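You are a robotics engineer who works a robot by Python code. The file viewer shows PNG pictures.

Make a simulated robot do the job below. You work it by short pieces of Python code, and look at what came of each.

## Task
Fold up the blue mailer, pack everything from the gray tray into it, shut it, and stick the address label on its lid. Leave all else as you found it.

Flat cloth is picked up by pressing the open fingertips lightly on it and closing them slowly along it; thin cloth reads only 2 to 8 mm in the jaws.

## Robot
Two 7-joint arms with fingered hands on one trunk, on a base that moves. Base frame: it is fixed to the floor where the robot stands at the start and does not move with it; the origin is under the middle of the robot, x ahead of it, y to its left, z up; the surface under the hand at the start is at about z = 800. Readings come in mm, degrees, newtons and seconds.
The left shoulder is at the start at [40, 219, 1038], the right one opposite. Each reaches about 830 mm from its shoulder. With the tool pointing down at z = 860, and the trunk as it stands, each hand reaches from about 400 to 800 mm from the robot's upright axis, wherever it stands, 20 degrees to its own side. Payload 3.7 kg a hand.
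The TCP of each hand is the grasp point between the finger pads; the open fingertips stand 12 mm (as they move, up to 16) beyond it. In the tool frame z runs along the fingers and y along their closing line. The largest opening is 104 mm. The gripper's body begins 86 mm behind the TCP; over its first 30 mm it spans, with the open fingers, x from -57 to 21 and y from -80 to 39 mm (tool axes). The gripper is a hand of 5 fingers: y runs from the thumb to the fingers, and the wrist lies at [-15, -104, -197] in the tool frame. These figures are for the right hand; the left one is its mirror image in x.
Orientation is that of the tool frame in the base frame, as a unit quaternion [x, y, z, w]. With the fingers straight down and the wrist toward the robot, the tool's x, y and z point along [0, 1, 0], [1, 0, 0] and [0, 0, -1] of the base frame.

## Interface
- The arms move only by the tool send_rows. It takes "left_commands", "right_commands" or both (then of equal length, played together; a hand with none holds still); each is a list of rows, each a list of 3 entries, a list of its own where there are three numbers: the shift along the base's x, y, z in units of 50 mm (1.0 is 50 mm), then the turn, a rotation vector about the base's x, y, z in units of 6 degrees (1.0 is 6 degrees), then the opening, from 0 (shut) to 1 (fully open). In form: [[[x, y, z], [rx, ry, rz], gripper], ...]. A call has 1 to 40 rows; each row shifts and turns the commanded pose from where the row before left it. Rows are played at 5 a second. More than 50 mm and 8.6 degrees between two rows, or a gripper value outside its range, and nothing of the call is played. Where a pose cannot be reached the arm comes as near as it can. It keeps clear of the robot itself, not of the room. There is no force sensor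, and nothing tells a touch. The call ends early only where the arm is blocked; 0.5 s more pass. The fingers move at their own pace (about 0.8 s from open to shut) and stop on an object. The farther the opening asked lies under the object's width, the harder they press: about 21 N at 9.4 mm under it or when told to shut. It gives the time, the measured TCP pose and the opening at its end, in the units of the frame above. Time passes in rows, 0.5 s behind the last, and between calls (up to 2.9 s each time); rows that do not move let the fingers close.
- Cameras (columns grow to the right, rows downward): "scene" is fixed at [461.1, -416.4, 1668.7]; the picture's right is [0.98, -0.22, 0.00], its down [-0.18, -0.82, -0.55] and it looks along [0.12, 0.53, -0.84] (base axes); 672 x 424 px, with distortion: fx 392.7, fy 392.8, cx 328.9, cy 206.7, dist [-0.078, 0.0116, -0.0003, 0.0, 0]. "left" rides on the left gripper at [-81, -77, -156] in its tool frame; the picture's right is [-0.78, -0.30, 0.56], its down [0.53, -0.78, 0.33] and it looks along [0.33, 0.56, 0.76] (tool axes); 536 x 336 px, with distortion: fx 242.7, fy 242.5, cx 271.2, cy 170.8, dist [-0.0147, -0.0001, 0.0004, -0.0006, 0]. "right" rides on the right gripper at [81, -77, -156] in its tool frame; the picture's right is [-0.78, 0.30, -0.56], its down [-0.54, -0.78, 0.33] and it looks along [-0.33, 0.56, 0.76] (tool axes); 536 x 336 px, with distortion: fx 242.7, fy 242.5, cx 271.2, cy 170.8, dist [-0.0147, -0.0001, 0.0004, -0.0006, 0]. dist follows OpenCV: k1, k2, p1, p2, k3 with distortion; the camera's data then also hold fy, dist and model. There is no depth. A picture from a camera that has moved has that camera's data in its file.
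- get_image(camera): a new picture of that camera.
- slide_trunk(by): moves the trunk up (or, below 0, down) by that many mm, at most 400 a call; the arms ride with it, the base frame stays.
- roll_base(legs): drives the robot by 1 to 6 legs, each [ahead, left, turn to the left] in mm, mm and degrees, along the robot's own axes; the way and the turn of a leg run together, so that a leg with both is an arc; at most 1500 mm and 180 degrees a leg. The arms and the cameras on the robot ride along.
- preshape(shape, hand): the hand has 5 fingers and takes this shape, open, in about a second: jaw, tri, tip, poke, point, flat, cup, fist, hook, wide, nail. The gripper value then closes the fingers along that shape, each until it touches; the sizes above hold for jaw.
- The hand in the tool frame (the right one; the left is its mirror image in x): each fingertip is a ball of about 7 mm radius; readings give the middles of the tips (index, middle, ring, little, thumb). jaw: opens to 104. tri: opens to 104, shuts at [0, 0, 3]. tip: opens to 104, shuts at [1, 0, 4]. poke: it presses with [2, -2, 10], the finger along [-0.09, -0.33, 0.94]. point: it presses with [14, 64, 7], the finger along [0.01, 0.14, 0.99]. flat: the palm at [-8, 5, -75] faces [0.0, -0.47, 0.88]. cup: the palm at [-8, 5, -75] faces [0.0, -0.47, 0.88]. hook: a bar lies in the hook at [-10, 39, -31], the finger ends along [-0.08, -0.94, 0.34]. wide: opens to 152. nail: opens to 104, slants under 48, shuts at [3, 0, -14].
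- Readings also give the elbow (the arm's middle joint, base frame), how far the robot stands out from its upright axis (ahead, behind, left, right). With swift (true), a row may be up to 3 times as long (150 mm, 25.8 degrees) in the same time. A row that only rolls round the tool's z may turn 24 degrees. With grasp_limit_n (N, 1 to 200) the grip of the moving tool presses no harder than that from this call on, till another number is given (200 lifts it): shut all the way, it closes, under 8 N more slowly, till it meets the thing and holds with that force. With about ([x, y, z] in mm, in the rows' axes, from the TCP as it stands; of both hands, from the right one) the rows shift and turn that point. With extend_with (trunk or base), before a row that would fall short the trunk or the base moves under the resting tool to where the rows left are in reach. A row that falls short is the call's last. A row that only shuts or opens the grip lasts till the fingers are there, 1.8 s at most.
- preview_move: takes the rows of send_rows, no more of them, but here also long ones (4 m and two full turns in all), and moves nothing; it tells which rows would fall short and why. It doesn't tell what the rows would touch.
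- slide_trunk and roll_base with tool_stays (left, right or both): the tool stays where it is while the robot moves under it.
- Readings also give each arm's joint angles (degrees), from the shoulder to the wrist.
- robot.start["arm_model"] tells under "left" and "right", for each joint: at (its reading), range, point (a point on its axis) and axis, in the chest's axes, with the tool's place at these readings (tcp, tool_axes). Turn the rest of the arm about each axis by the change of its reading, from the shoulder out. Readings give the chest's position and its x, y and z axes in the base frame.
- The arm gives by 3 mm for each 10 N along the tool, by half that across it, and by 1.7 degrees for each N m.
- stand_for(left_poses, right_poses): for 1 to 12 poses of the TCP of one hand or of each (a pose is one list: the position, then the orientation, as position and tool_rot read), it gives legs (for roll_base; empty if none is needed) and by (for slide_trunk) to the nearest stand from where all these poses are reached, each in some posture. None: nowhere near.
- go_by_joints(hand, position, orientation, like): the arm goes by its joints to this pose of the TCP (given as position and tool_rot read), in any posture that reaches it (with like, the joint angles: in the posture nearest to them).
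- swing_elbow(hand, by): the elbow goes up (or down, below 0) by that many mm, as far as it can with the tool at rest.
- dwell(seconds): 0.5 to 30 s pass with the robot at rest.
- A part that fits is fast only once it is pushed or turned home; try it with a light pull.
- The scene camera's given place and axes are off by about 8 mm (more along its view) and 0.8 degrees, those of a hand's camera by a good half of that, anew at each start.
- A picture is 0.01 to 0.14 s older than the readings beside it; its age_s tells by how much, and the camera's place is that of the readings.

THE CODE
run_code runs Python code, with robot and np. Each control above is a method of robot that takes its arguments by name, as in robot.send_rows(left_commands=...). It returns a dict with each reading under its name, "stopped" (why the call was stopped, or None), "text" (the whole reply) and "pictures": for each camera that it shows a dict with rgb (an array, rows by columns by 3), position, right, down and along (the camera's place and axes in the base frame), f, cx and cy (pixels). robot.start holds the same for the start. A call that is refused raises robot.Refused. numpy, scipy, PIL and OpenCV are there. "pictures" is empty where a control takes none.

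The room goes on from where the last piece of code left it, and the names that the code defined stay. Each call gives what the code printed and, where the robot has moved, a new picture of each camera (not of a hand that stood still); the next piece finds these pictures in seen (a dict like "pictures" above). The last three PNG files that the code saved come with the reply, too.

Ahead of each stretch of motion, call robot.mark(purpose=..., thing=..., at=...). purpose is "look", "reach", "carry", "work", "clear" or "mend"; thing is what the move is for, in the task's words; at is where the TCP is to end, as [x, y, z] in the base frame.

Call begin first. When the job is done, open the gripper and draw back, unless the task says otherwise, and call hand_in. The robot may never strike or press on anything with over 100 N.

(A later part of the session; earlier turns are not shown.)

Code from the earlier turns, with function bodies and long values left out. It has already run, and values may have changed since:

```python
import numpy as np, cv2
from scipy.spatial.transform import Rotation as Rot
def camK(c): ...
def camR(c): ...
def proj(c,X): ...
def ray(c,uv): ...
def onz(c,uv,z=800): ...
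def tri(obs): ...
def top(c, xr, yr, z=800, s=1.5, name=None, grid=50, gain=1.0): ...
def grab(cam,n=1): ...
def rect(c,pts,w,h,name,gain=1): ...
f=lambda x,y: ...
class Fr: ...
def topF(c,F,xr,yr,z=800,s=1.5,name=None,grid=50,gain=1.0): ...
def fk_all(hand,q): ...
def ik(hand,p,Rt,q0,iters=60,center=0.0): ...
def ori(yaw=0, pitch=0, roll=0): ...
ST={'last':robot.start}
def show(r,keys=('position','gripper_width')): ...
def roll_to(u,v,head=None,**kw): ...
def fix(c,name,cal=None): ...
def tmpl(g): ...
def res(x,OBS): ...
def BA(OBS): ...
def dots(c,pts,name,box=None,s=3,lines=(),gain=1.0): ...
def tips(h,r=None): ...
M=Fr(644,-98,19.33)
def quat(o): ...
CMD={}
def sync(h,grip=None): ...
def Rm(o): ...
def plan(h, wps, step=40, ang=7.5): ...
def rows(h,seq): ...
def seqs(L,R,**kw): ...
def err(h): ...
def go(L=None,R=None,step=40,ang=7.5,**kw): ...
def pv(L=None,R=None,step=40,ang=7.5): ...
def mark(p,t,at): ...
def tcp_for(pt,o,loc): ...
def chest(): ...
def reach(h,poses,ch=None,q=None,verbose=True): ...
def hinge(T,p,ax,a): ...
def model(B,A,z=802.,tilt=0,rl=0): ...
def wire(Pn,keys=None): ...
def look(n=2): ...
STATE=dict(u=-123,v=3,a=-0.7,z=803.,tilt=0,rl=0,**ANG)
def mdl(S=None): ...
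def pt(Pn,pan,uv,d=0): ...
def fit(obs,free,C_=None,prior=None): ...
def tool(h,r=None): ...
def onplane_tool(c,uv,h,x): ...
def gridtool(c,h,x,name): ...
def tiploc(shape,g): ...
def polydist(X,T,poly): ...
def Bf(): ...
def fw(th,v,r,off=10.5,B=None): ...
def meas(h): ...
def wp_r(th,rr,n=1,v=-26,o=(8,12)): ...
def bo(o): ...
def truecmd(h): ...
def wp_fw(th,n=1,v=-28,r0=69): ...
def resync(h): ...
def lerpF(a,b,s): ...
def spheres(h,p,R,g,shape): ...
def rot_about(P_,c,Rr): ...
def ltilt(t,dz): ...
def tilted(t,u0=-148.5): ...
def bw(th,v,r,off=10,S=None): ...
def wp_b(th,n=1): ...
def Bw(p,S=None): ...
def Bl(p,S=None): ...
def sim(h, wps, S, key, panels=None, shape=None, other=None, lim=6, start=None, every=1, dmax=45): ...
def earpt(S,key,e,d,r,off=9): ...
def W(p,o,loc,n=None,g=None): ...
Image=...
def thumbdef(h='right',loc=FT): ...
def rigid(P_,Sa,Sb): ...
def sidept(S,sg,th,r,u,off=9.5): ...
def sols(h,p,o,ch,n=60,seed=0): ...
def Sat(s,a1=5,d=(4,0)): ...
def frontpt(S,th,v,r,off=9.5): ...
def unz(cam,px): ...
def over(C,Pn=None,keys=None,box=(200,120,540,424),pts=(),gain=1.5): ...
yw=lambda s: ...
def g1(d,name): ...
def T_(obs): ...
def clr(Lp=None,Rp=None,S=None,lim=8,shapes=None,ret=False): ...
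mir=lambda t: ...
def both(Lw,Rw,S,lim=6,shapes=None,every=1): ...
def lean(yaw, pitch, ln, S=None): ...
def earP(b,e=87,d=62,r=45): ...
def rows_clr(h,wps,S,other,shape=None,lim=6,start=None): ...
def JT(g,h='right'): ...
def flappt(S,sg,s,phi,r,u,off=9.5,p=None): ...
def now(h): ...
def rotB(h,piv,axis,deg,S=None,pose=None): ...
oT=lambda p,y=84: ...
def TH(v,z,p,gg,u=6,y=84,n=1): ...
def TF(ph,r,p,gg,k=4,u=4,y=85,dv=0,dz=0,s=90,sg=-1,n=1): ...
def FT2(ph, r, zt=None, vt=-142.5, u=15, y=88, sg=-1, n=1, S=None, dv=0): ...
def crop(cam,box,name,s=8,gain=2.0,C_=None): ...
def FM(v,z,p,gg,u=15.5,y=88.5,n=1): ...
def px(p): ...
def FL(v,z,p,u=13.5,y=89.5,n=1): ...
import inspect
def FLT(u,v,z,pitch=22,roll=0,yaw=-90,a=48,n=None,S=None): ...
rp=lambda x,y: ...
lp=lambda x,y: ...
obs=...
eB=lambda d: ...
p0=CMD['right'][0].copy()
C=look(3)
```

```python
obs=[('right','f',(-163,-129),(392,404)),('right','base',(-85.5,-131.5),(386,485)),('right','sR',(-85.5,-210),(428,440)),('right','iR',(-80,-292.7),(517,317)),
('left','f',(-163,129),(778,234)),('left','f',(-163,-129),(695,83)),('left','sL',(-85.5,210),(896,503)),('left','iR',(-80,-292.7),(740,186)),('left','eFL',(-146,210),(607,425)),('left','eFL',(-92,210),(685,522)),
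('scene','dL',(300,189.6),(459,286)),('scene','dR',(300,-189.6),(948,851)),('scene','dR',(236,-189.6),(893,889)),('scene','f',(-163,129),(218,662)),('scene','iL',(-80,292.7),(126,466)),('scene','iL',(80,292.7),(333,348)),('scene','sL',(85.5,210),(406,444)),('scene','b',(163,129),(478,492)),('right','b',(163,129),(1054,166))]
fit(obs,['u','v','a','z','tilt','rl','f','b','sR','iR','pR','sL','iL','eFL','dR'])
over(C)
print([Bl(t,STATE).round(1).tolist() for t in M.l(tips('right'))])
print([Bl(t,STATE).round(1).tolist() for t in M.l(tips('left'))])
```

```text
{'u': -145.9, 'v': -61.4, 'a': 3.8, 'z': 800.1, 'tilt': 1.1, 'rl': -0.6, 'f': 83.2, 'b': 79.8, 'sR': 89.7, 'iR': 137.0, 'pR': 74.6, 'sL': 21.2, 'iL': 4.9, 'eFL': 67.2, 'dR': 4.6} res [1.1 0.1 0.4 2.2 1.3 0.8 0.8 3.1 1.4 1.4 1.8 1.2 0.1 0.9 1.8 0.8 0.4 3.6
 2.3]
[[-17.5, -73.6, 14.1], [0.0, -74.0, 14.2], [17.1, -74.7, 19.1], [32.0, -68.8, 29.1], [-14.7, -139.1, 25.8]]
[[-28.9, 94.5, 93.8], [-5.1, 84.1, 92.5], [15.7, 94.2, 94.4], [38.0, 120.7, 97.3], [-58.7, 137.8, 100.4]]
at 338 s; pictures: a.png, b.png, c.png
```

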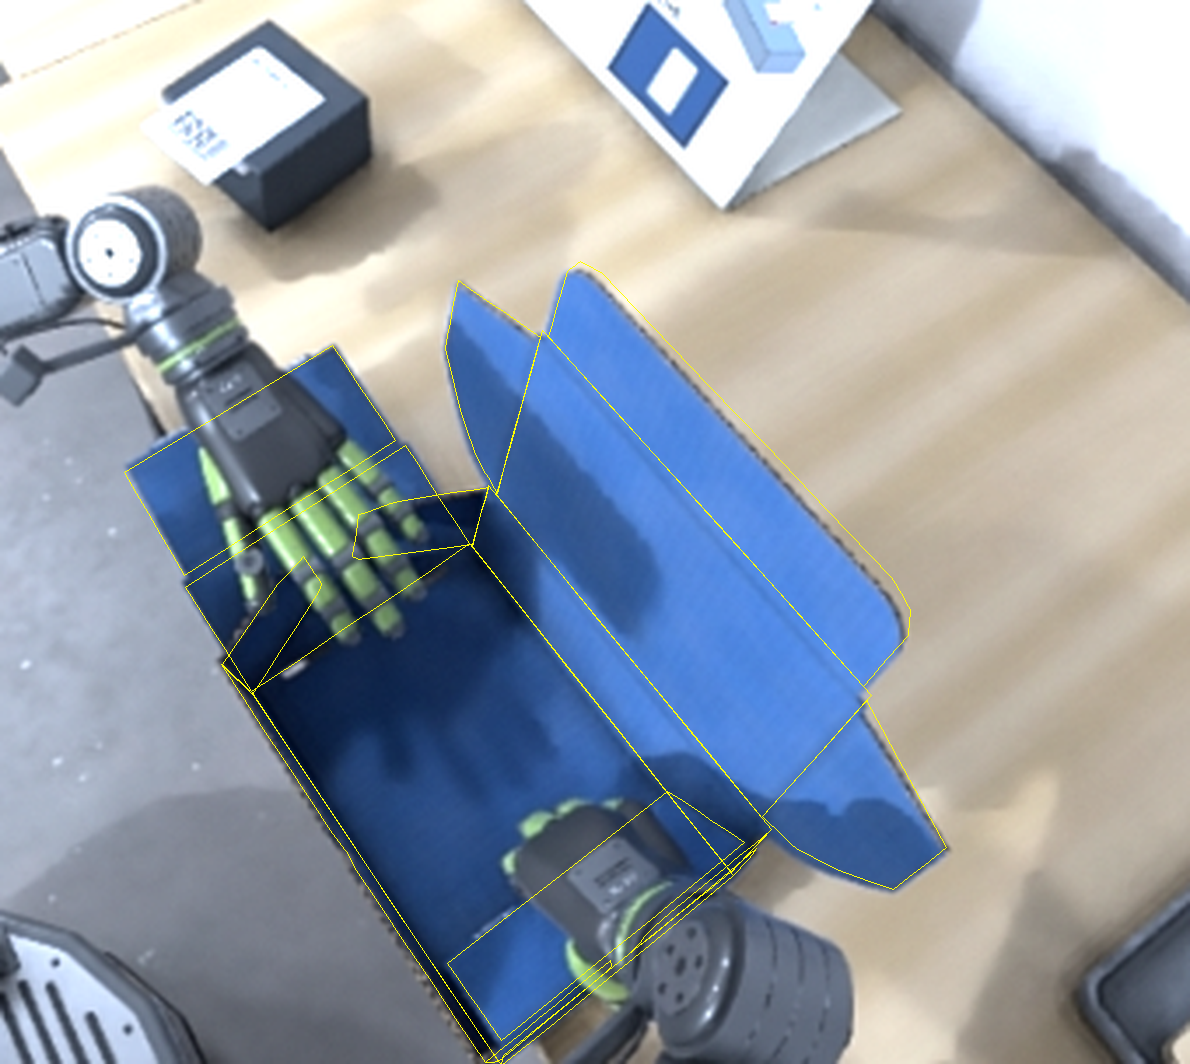

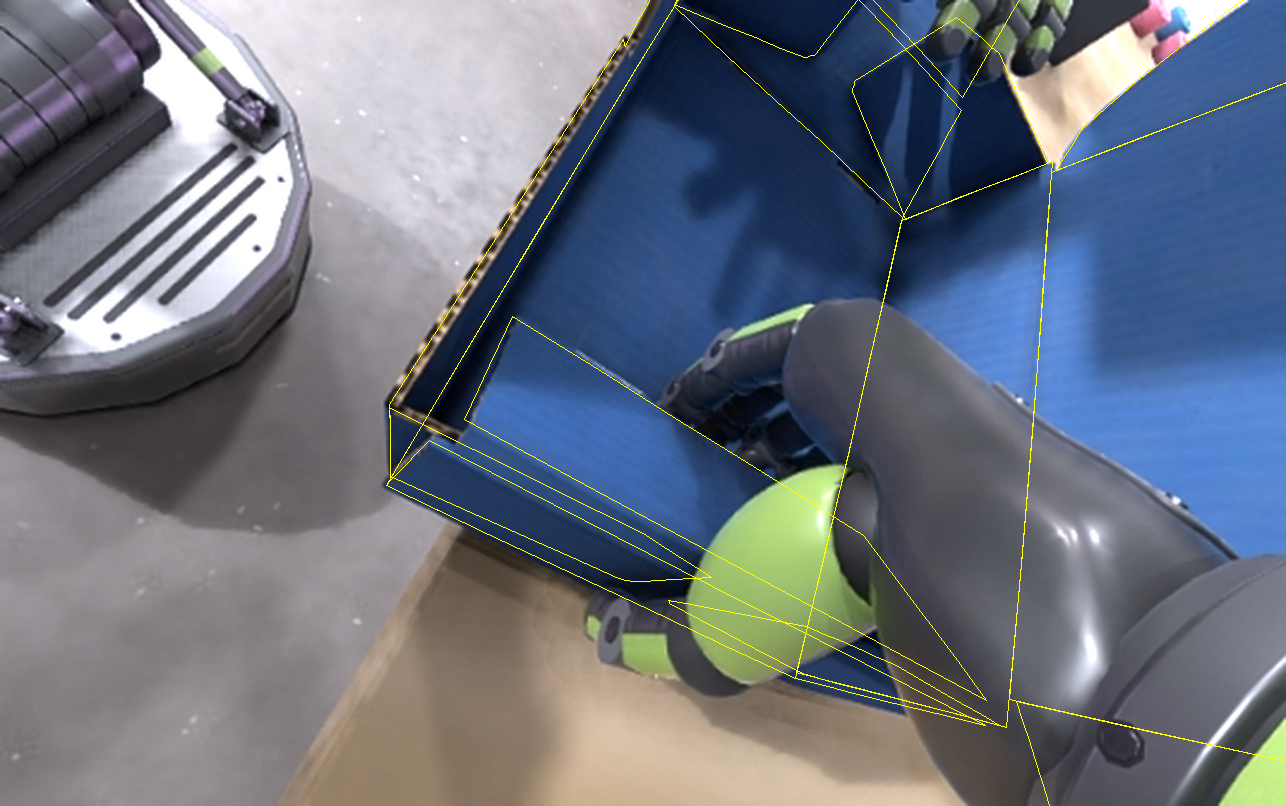

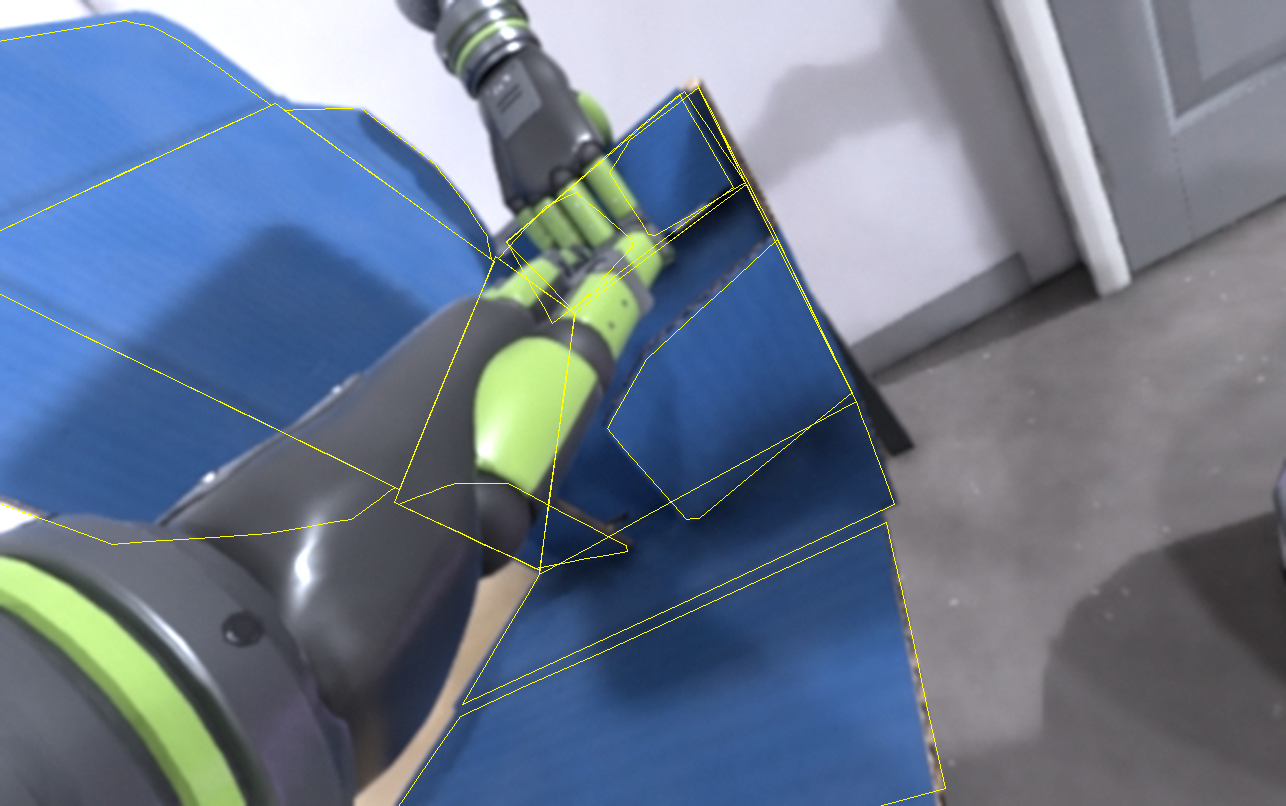

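```python
STATE.update(z=800.5,tilt=0,rl=0)
pL,RL,_=CMD['left']
cB=np.array([-10.,152,100])
q=rotB('left',cB,[0,1,0],3)   # little finger down, thumb up
A,n=spheres('left',q[0],q[1],1,'flat'); A0,_=spheres('left',pL,RL,1,'flat')
print('thumb dz',(A-A0)[n=='thumb'][-1,2].round(1),'little dz',(A-A0)[n=='little'][-1,2].round(1))
wp=[(q[0]+eB([9,0,-13]),q[1],1.0,2),(q[0]+eB([12,4,-21]),q[1],1.0,2),(q[0]+eB([12,15,-30]),q[1],1.0,3)]
mark('work','blue mailer: hold both end walls upright',wp[-1][0])
go(wp,None)
print(ST['last']['left_fingertips'])
print([Bl(t,STATE).round(1).tolist() for t in M.l(tips('left'))])
C=look(3)
over(C,mdl(dict(STATE,f=90,b=90,eFL=50,eBL=50,sL=2)))
```

```text
thumb dz 2.5 little dz -2.5
t 340.3 stopped None base [-3.8, -332.2, 18.8] chest [-2.6, -330.9, 1036.6]
  left M [-166.8  126.1  814.6] w 0.1 flat q [49, 35, -33, 79, 102, -80, -57]
  right M [-151.7 -168.9  826.3] w 55.4 jaw q [79, 35, -70, 73, 100, -84, -55]
  err left [ 2.4 -2.2  2.9] [-0.4  0.1  0.1] tips [[-167.4, 46.0, 874.0], [-143.1, 37.3, 871.5], [-198.9, 88.1, 882.3]]
[[-12.7, 95.9, -24.3], [10.6, 105.9, -18.9], [31.8, 98.0, -24.1], [54.7, 77.0, -38.6], [-39.8, 56.5, -47.8]]
[[-14.2, 108.6, 71.5], [9.4, 98.3, 69.0], [30.3, 108.5, 69.7], [52.3, 134.4, 73.9], [-42.9, 152.7, 79.8]]
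at 340 s; pictures: scene, right, left, a.png, b.png, c.png
```

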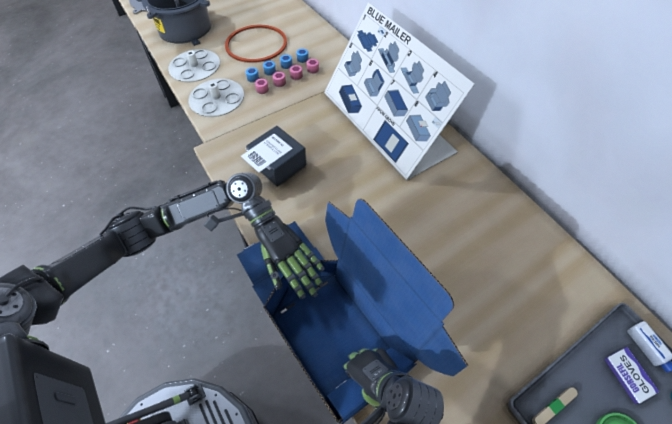

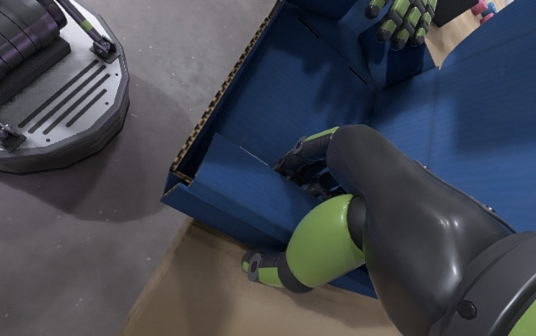

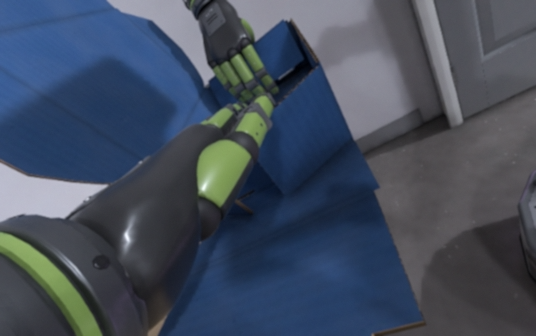

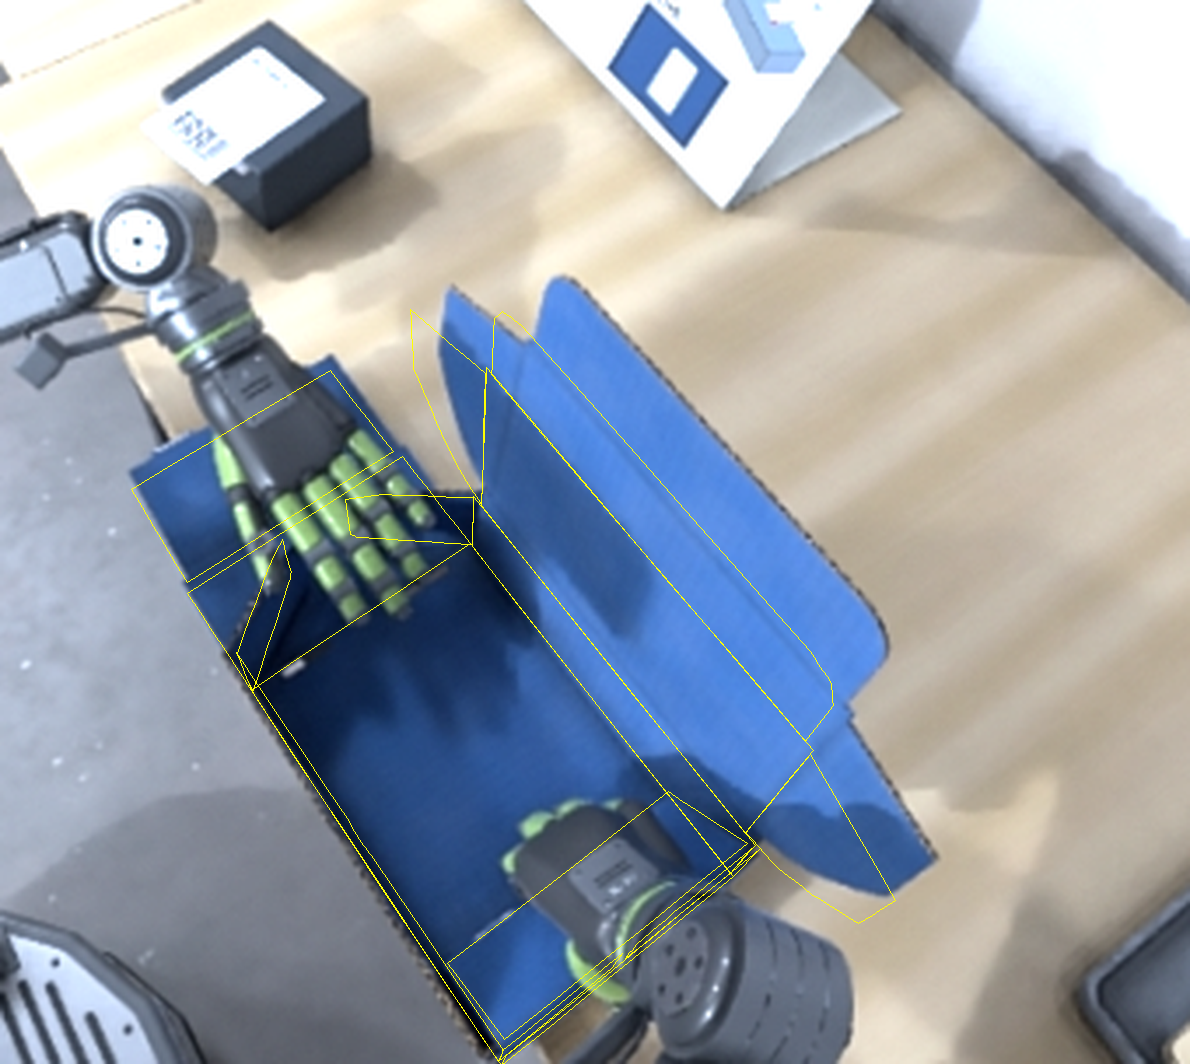

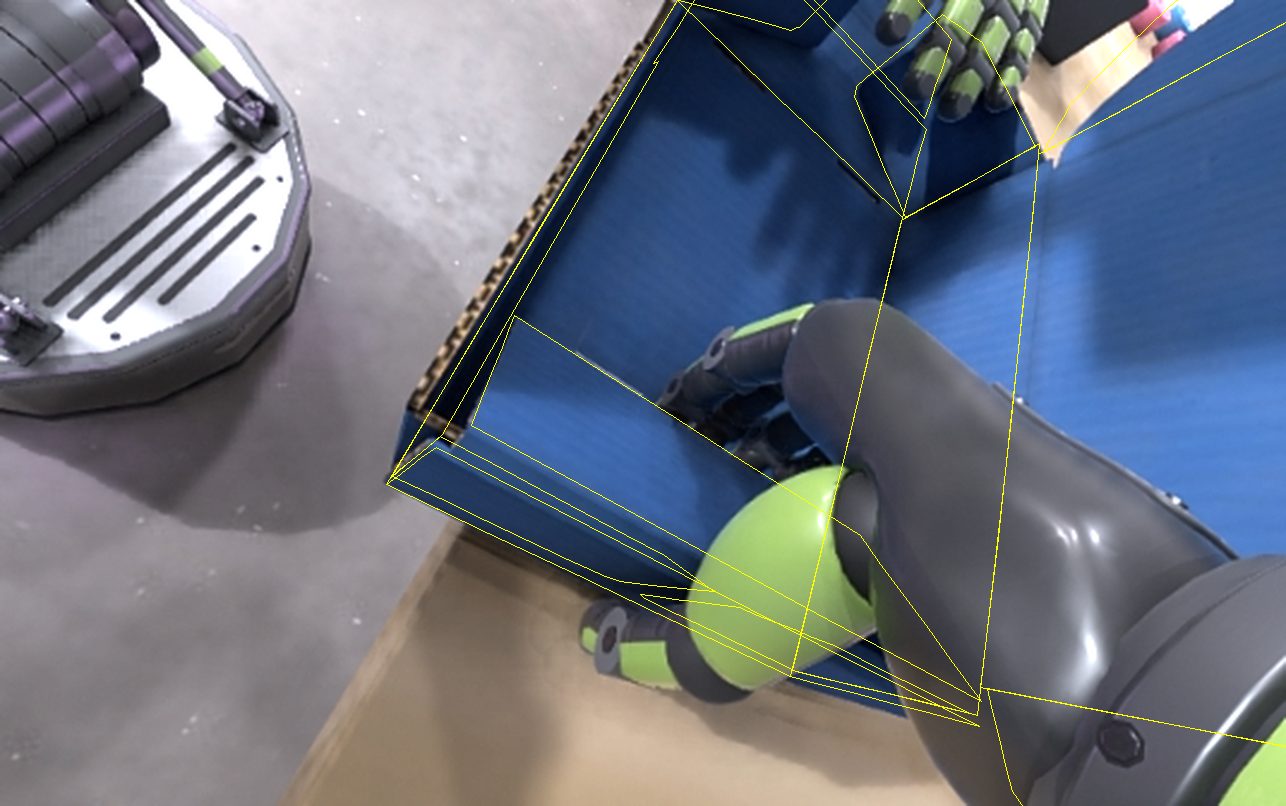

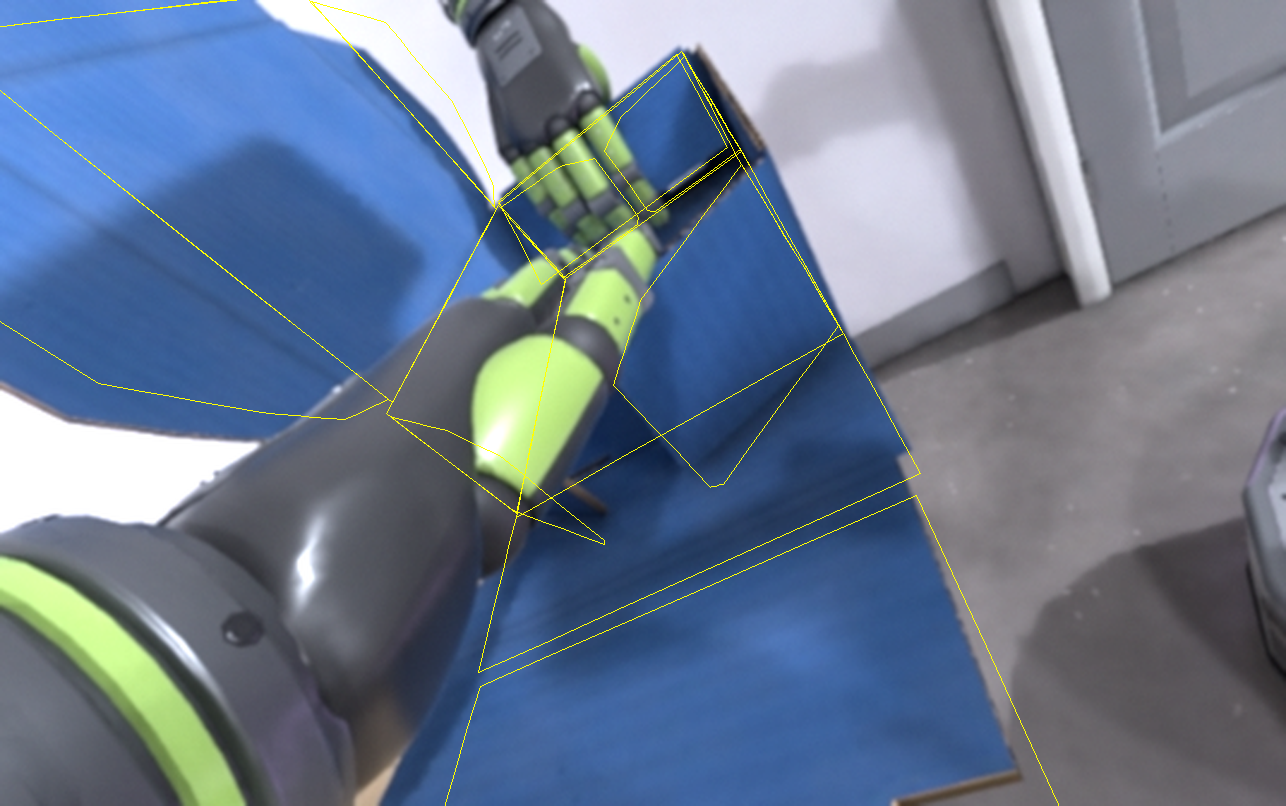

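```python
obs=[('right','f',(-163,-129),(414,408)),('right','base',(-85.5,-131.5),(386,483)),('right','sR',(-85.5,-210),(432,442)),('right','iR',(-80,-292.7),(517,318)),
('left','f',(-163,129),(765,153)),('left','f',(-163,-129),(697,48)),('left','sL',(-85.5,210),(913,452)),('left','iR',(-80,-292.7),(735,147)),('left','eFL',(-92,210),(682,465)),('left','eBL',(92,210),(605,512)),
('scene','dL',(300,189.6),(453,288)),('scene','dR',(300,-189.6),(937,858)),('scene','dR',(236,-189.6),(887,896)),('scene','f',(-163,129),(226,658)),('scene','iL',(-80,292.7),(131,472)),('scene','iL',(80,292.7),(331,355)),('scene','sL',(85.5,210),(403,449)),('right','b',(163,129),(1052,162))]
fit(obs,['u','v','a','z','tilt','rl','f','b','sR','iR','sL','iL','eFL','eBL','dR'])
over(C)
print([Bl(t,STATE).round(1).tolist() for t in M.l(tips('left'))])
for k in ('eFL','eBL'): print(k,[Bl(earpt(STATE,k,STATE[k],d,r,0),STATE).round(1).tolist() for d,r in ((0,76),(57,71.5),(81,60.5))])
crop('right',(330,0,470,90),'b.png',8,1.6)
crop('scene',(250,230,360,320),'a.png',10,1.4)
```

```text
{'u': -146.5, 'v': -60.5, 'a': 3.8, 'z': 798.8, 'tilt': 0.1, 'rl': -0.4, 'f': 85.2, 'b': 81.8, 'sR': 89.1, 'iR': 137.9, 'sL': 10.6, 'iL': 14.1, 'eFL': 62.3, 'eBL': 57.0, 'dR': 5.1} res [2.1 0.9 0.5 2.8 0.8 1.8 1.3 2.4 0.  0.9 1.  0.8 0.8 0.3 1.8 0.6 0.7 3.3]
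[[-13.8, 107.7, 71.5], [9.9, 97.4, 69.0], [30.8, 107.6, 69.7], [52.8, 133.6, 73.9], [-42.4, 151.8, 79.8]]
eFL [[-92.0, 129.5, 71.0], [-41.4, 156.0, 70.7], [-19.2, 167.1, 61.5]]
eBL [[96.2, 129.5, 70.8], [48.2, 160.5, 72.9], [26.7, 173.5, 64.7]]
at 340 s; pictures: c.png, b.png, a.png
```

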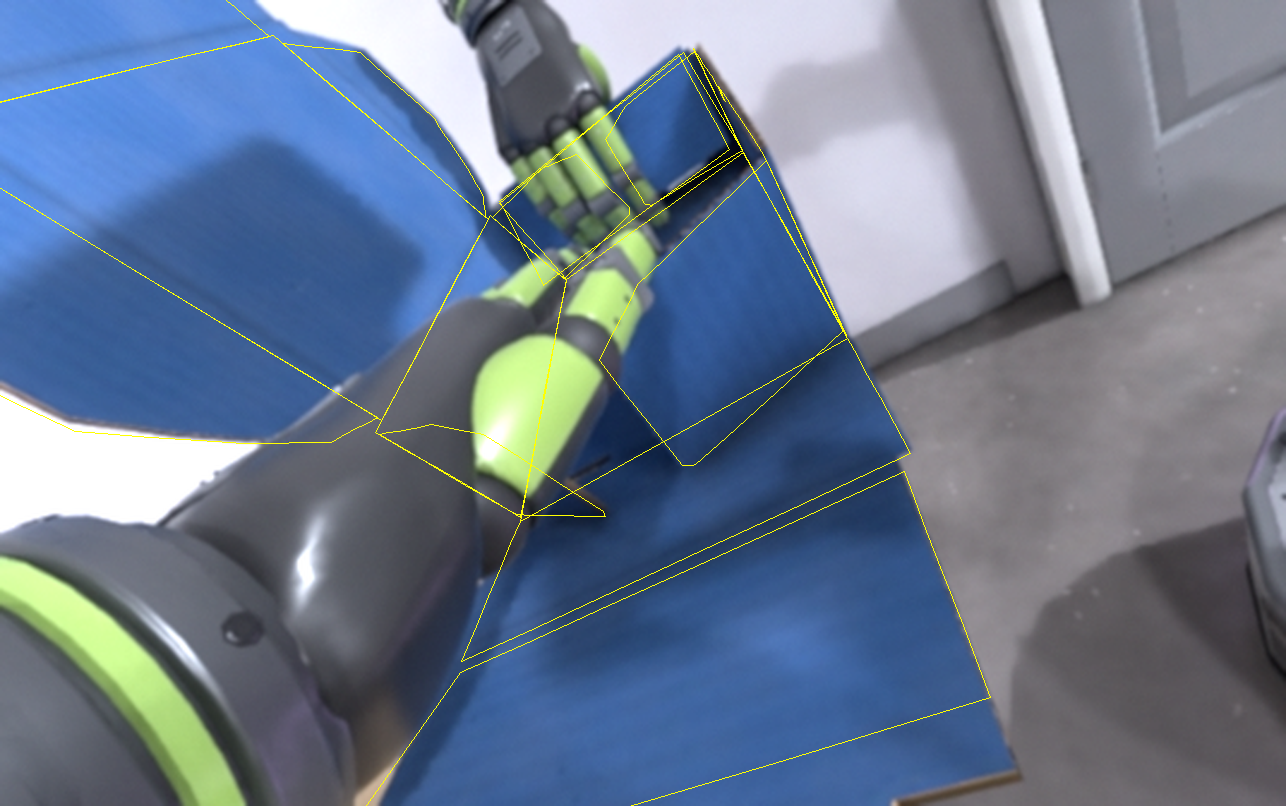

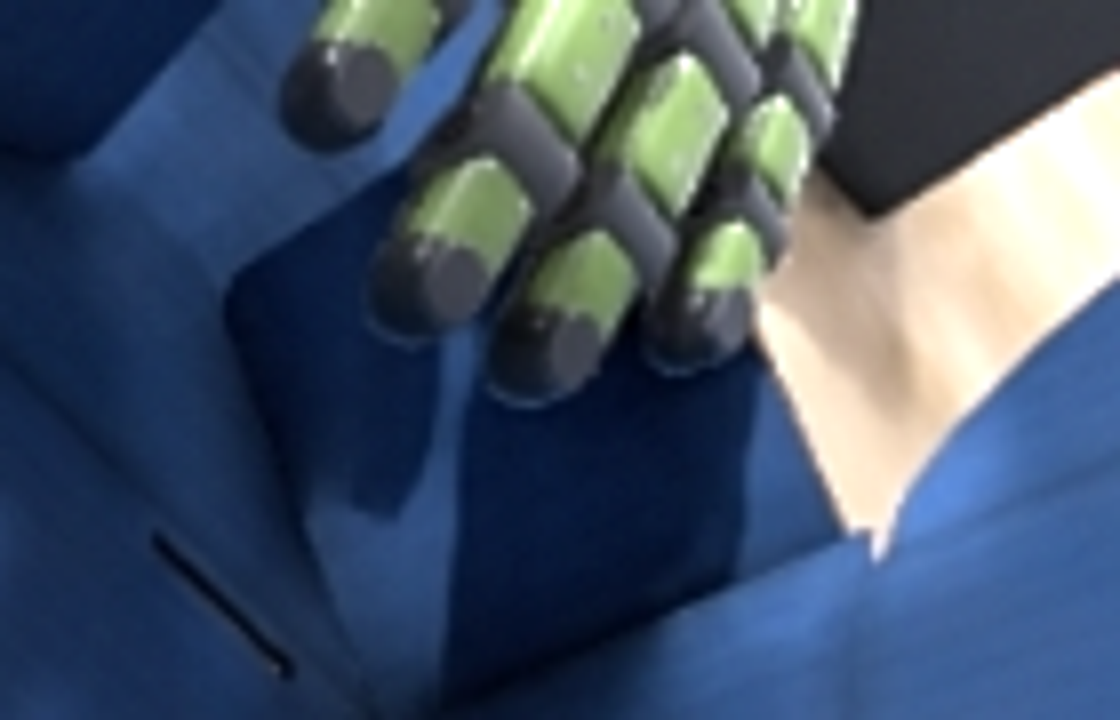

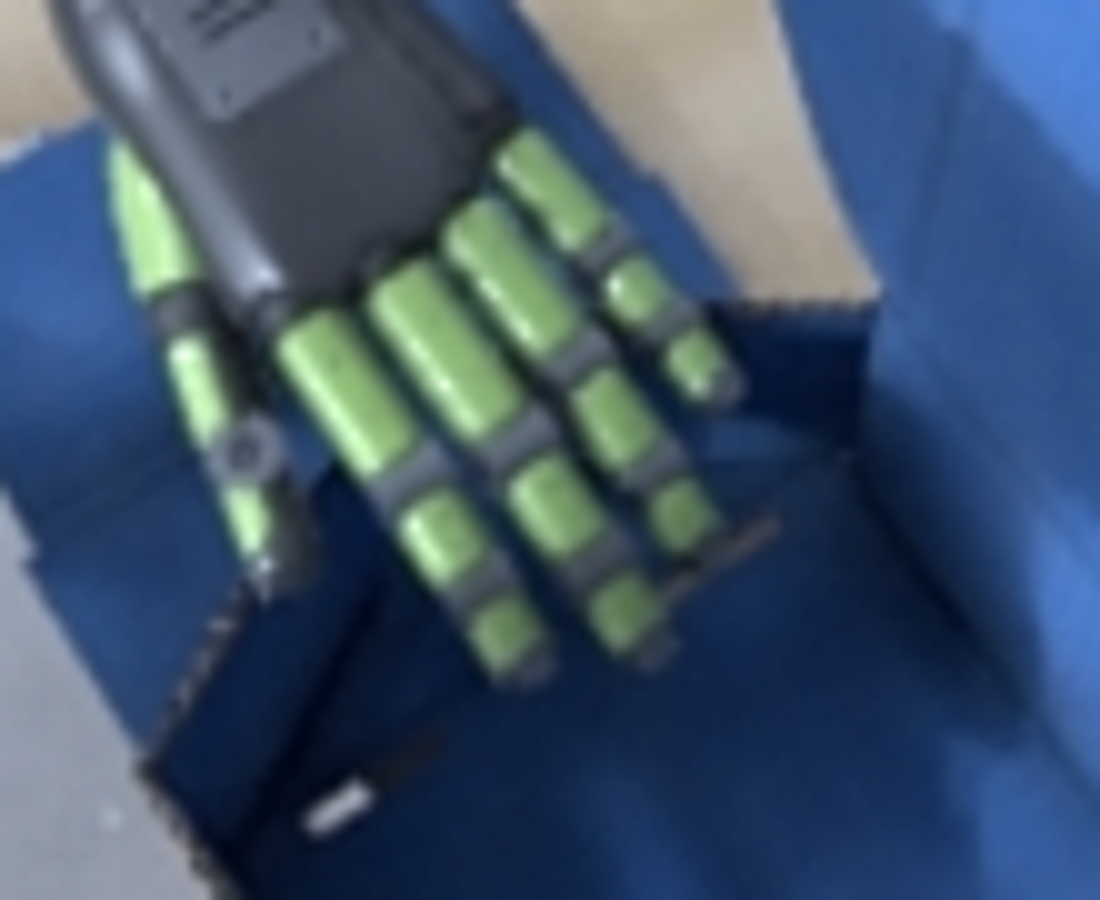

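```python
STATE.update(z=800.5,tilt=0,rl=0)
pL,RL,_=CMD['left']
wp=[(pL+eB([0,0,-4]),None,1.0,1),(pL+eB([-2,9,-10]),None,1.0,3)]
mark('work','blue mailer: hold both end walls upright',wp[-1][0])
go(wp,None)
print(ST['last']['left_fingertips'])
print([Bl(t,STATE).round(1).tolist() for t in M.l(tips('left'))])
C=look(3)
over(C,mdl(dict(STATE,f=90,b=90,eFL=50,eBL=42,sL=2)))
```

```text
t 341.6 stopped None base [-3.8, -332.1, 18.8] chest [-3.5, -332.3, 1036.2]
  left M [-169.   134.4  808.3] w 0.1 flat q [48, 35, -32, 78, 103, -80, -59]
  right M [-151.7 -168.5  826.7] w 55.4 jaw q [79, 34, -70, 73, 100, -84, -55]
  err left [ 2.7 -2.7  6.6] [-1.2  0.4  0.1] tips [[-169.4, 55.1, 868.8], [-145.1, 46.4, 866.3], [-197.8, 95.5, 878.7]]
[[-12.7, 95.9, -24.3], [10.6, 105.9, -18.9], [31.8, 98.0, -24.1], [54.7, 77.0, -38.6], [-37.1, 59.4, -48.9]]
[[-15.1, 116.9, 66.3], [8.5, 106.6, 63.8], [29.4, 116.8, 64.2], [51.4, 142.8, 68.0], [-40.8, 159.1, 76.2]]
at 342 s; pictures: scene, left, a.png, b.png, c.png
```

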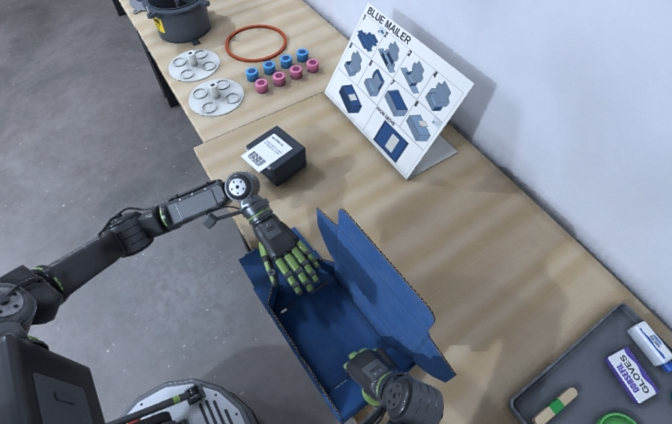

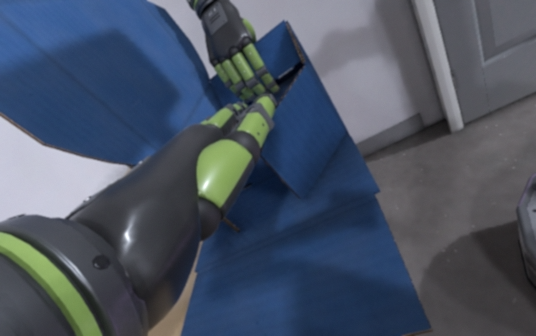

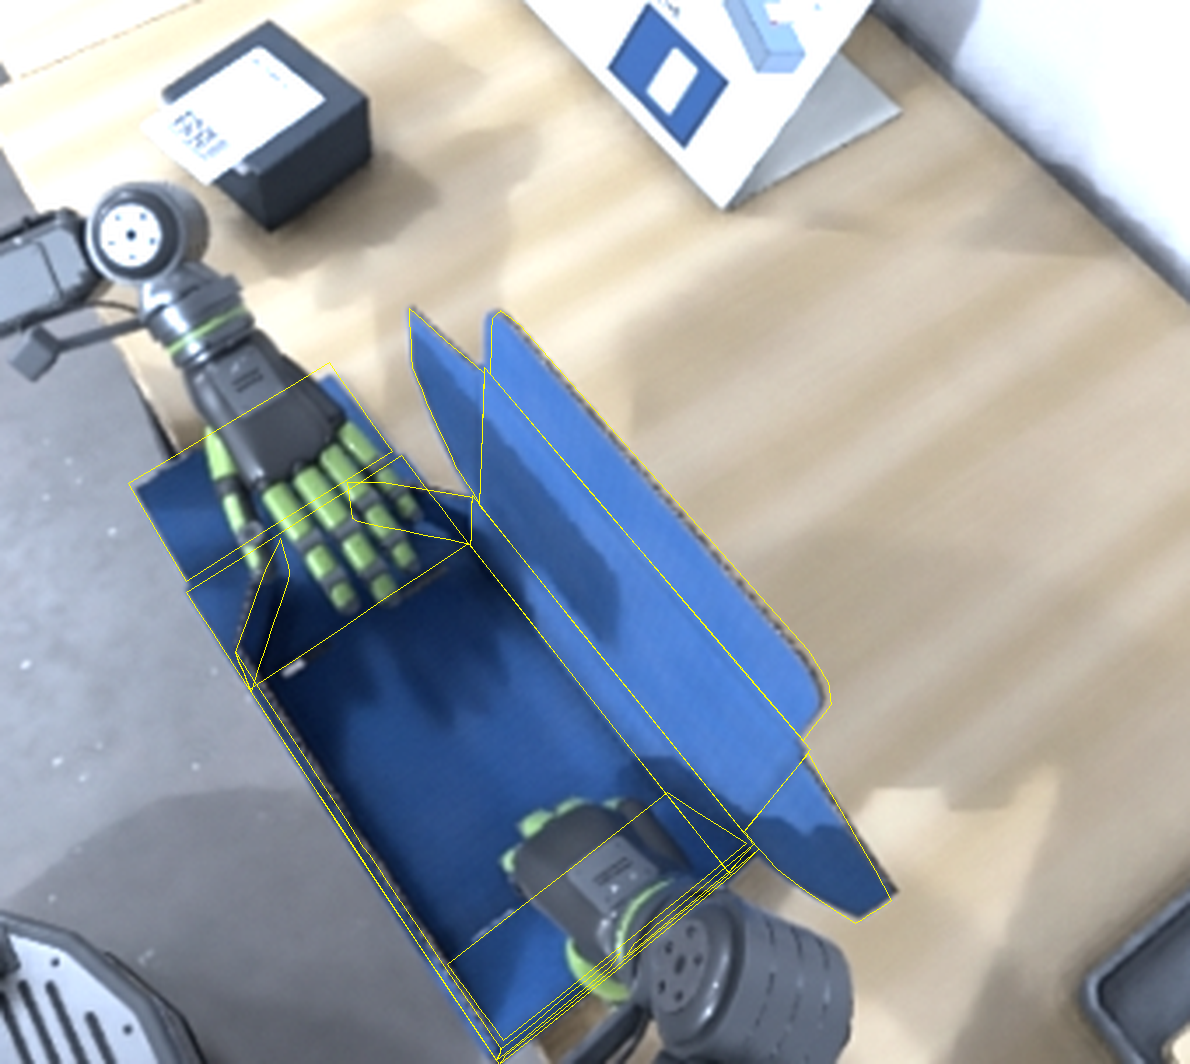

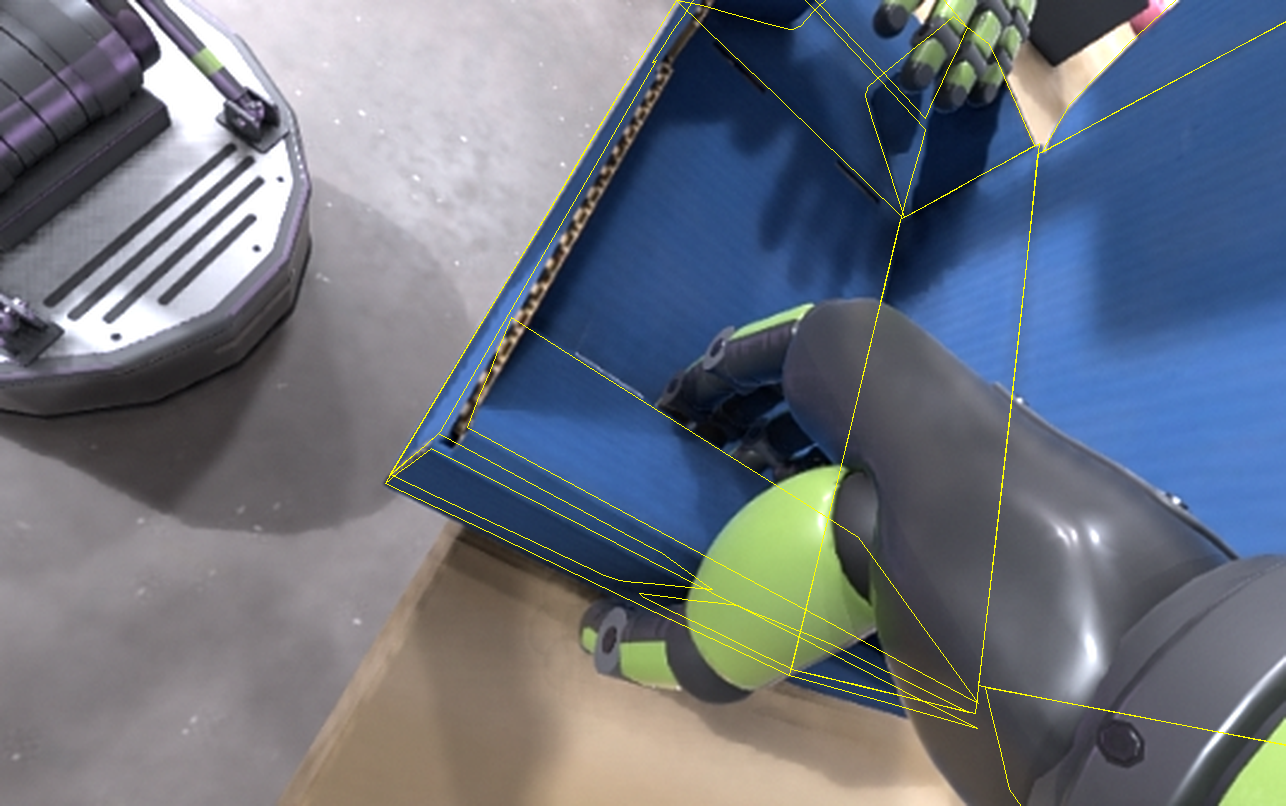

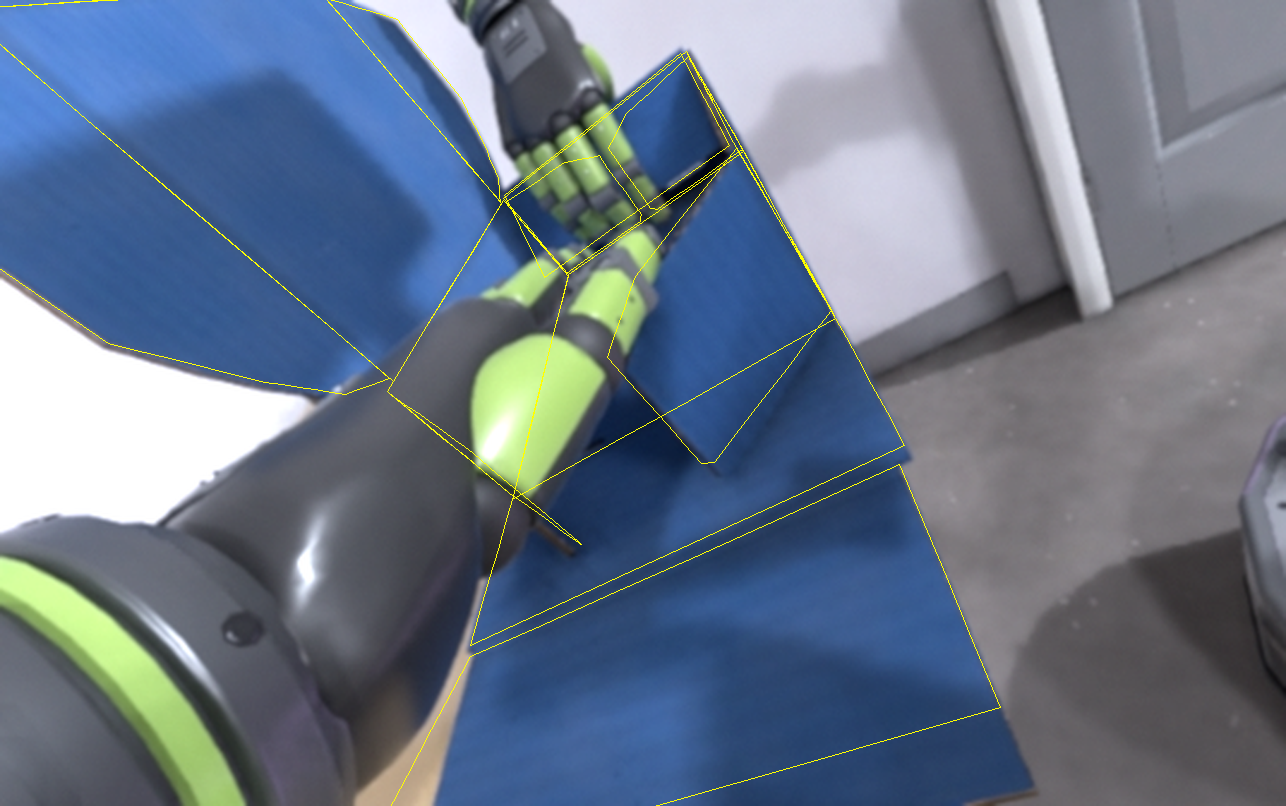

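```python
STATE.update(f=92,b=90,eFL=46,eBL=42,sL=0,iL=3)
from PIL import ImageDraw
def cropd(cam,box,name,s,gain,pts=(),r=7,lines=()):
    im=np.clip(C[cam]['rgb'].astype(float)*gain,0,255).astype(np.uint8)
    I=Image.fromarray(im).crop(box).resize(((box[2]-box[0])*s,(box[3]-box[1])*s),Image.BICUBIC); d=ImageDraw.Draw(I)
    f=lambda P:(np.array(proj(C[cam],M.w(P)))+0.5-box[:2])*s
    for P in pts:
        q=f(P); dist=np.linalg.norm(M.w(P)-np.array(C[cam]['position'])); rr=r*C[cam]['f']/dist*s
        d.ellipse([q[0]-rr,q[1]-rr,q[0]+rr,q[1]+rr],outline=(255,0,0))
    for L in lines: d.line([tuple(f(P)) for P in L],fill=(255,255,0))
    I.save(name)
T=M.l(tips('right')); print([Bl(t,STATE).round(1).tolist() for t in T], ST['last']['right_fingertips'])
E=[[pt(mdl(dict(STATE,iR=a_)),'iR',(u_,-292.7)) for u_ in (-80,0,80)] for a_ in (138,146)]
C=look(5)
cropd('right',(190,115,360,230),'a.png',7,1.9,T,7,E)
cropd('left',(200,10,320,115),'b.png',9,1.7,T,7,E)
cropd('scene',(320,330,420,424),'c.png',10,1.6,T,7,E)
```

```text
[[-16.7, -73.1, 14.3], [0.7, -74.6, 14.7], [17.1, -76.0, 18.9], [31.1, -70.0, 29.7], [-14.6, -143.6, 26.9]] [[6.0, 35.1, 4.6], [-11.4, 34.4, 4.2], [-27.9, 33.2, 0.2], [-41.6, 38.1, -11.5], [0.5, -36.3, 2.9]]
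at 342 s; pictures: a.png, b.png, c.png
```

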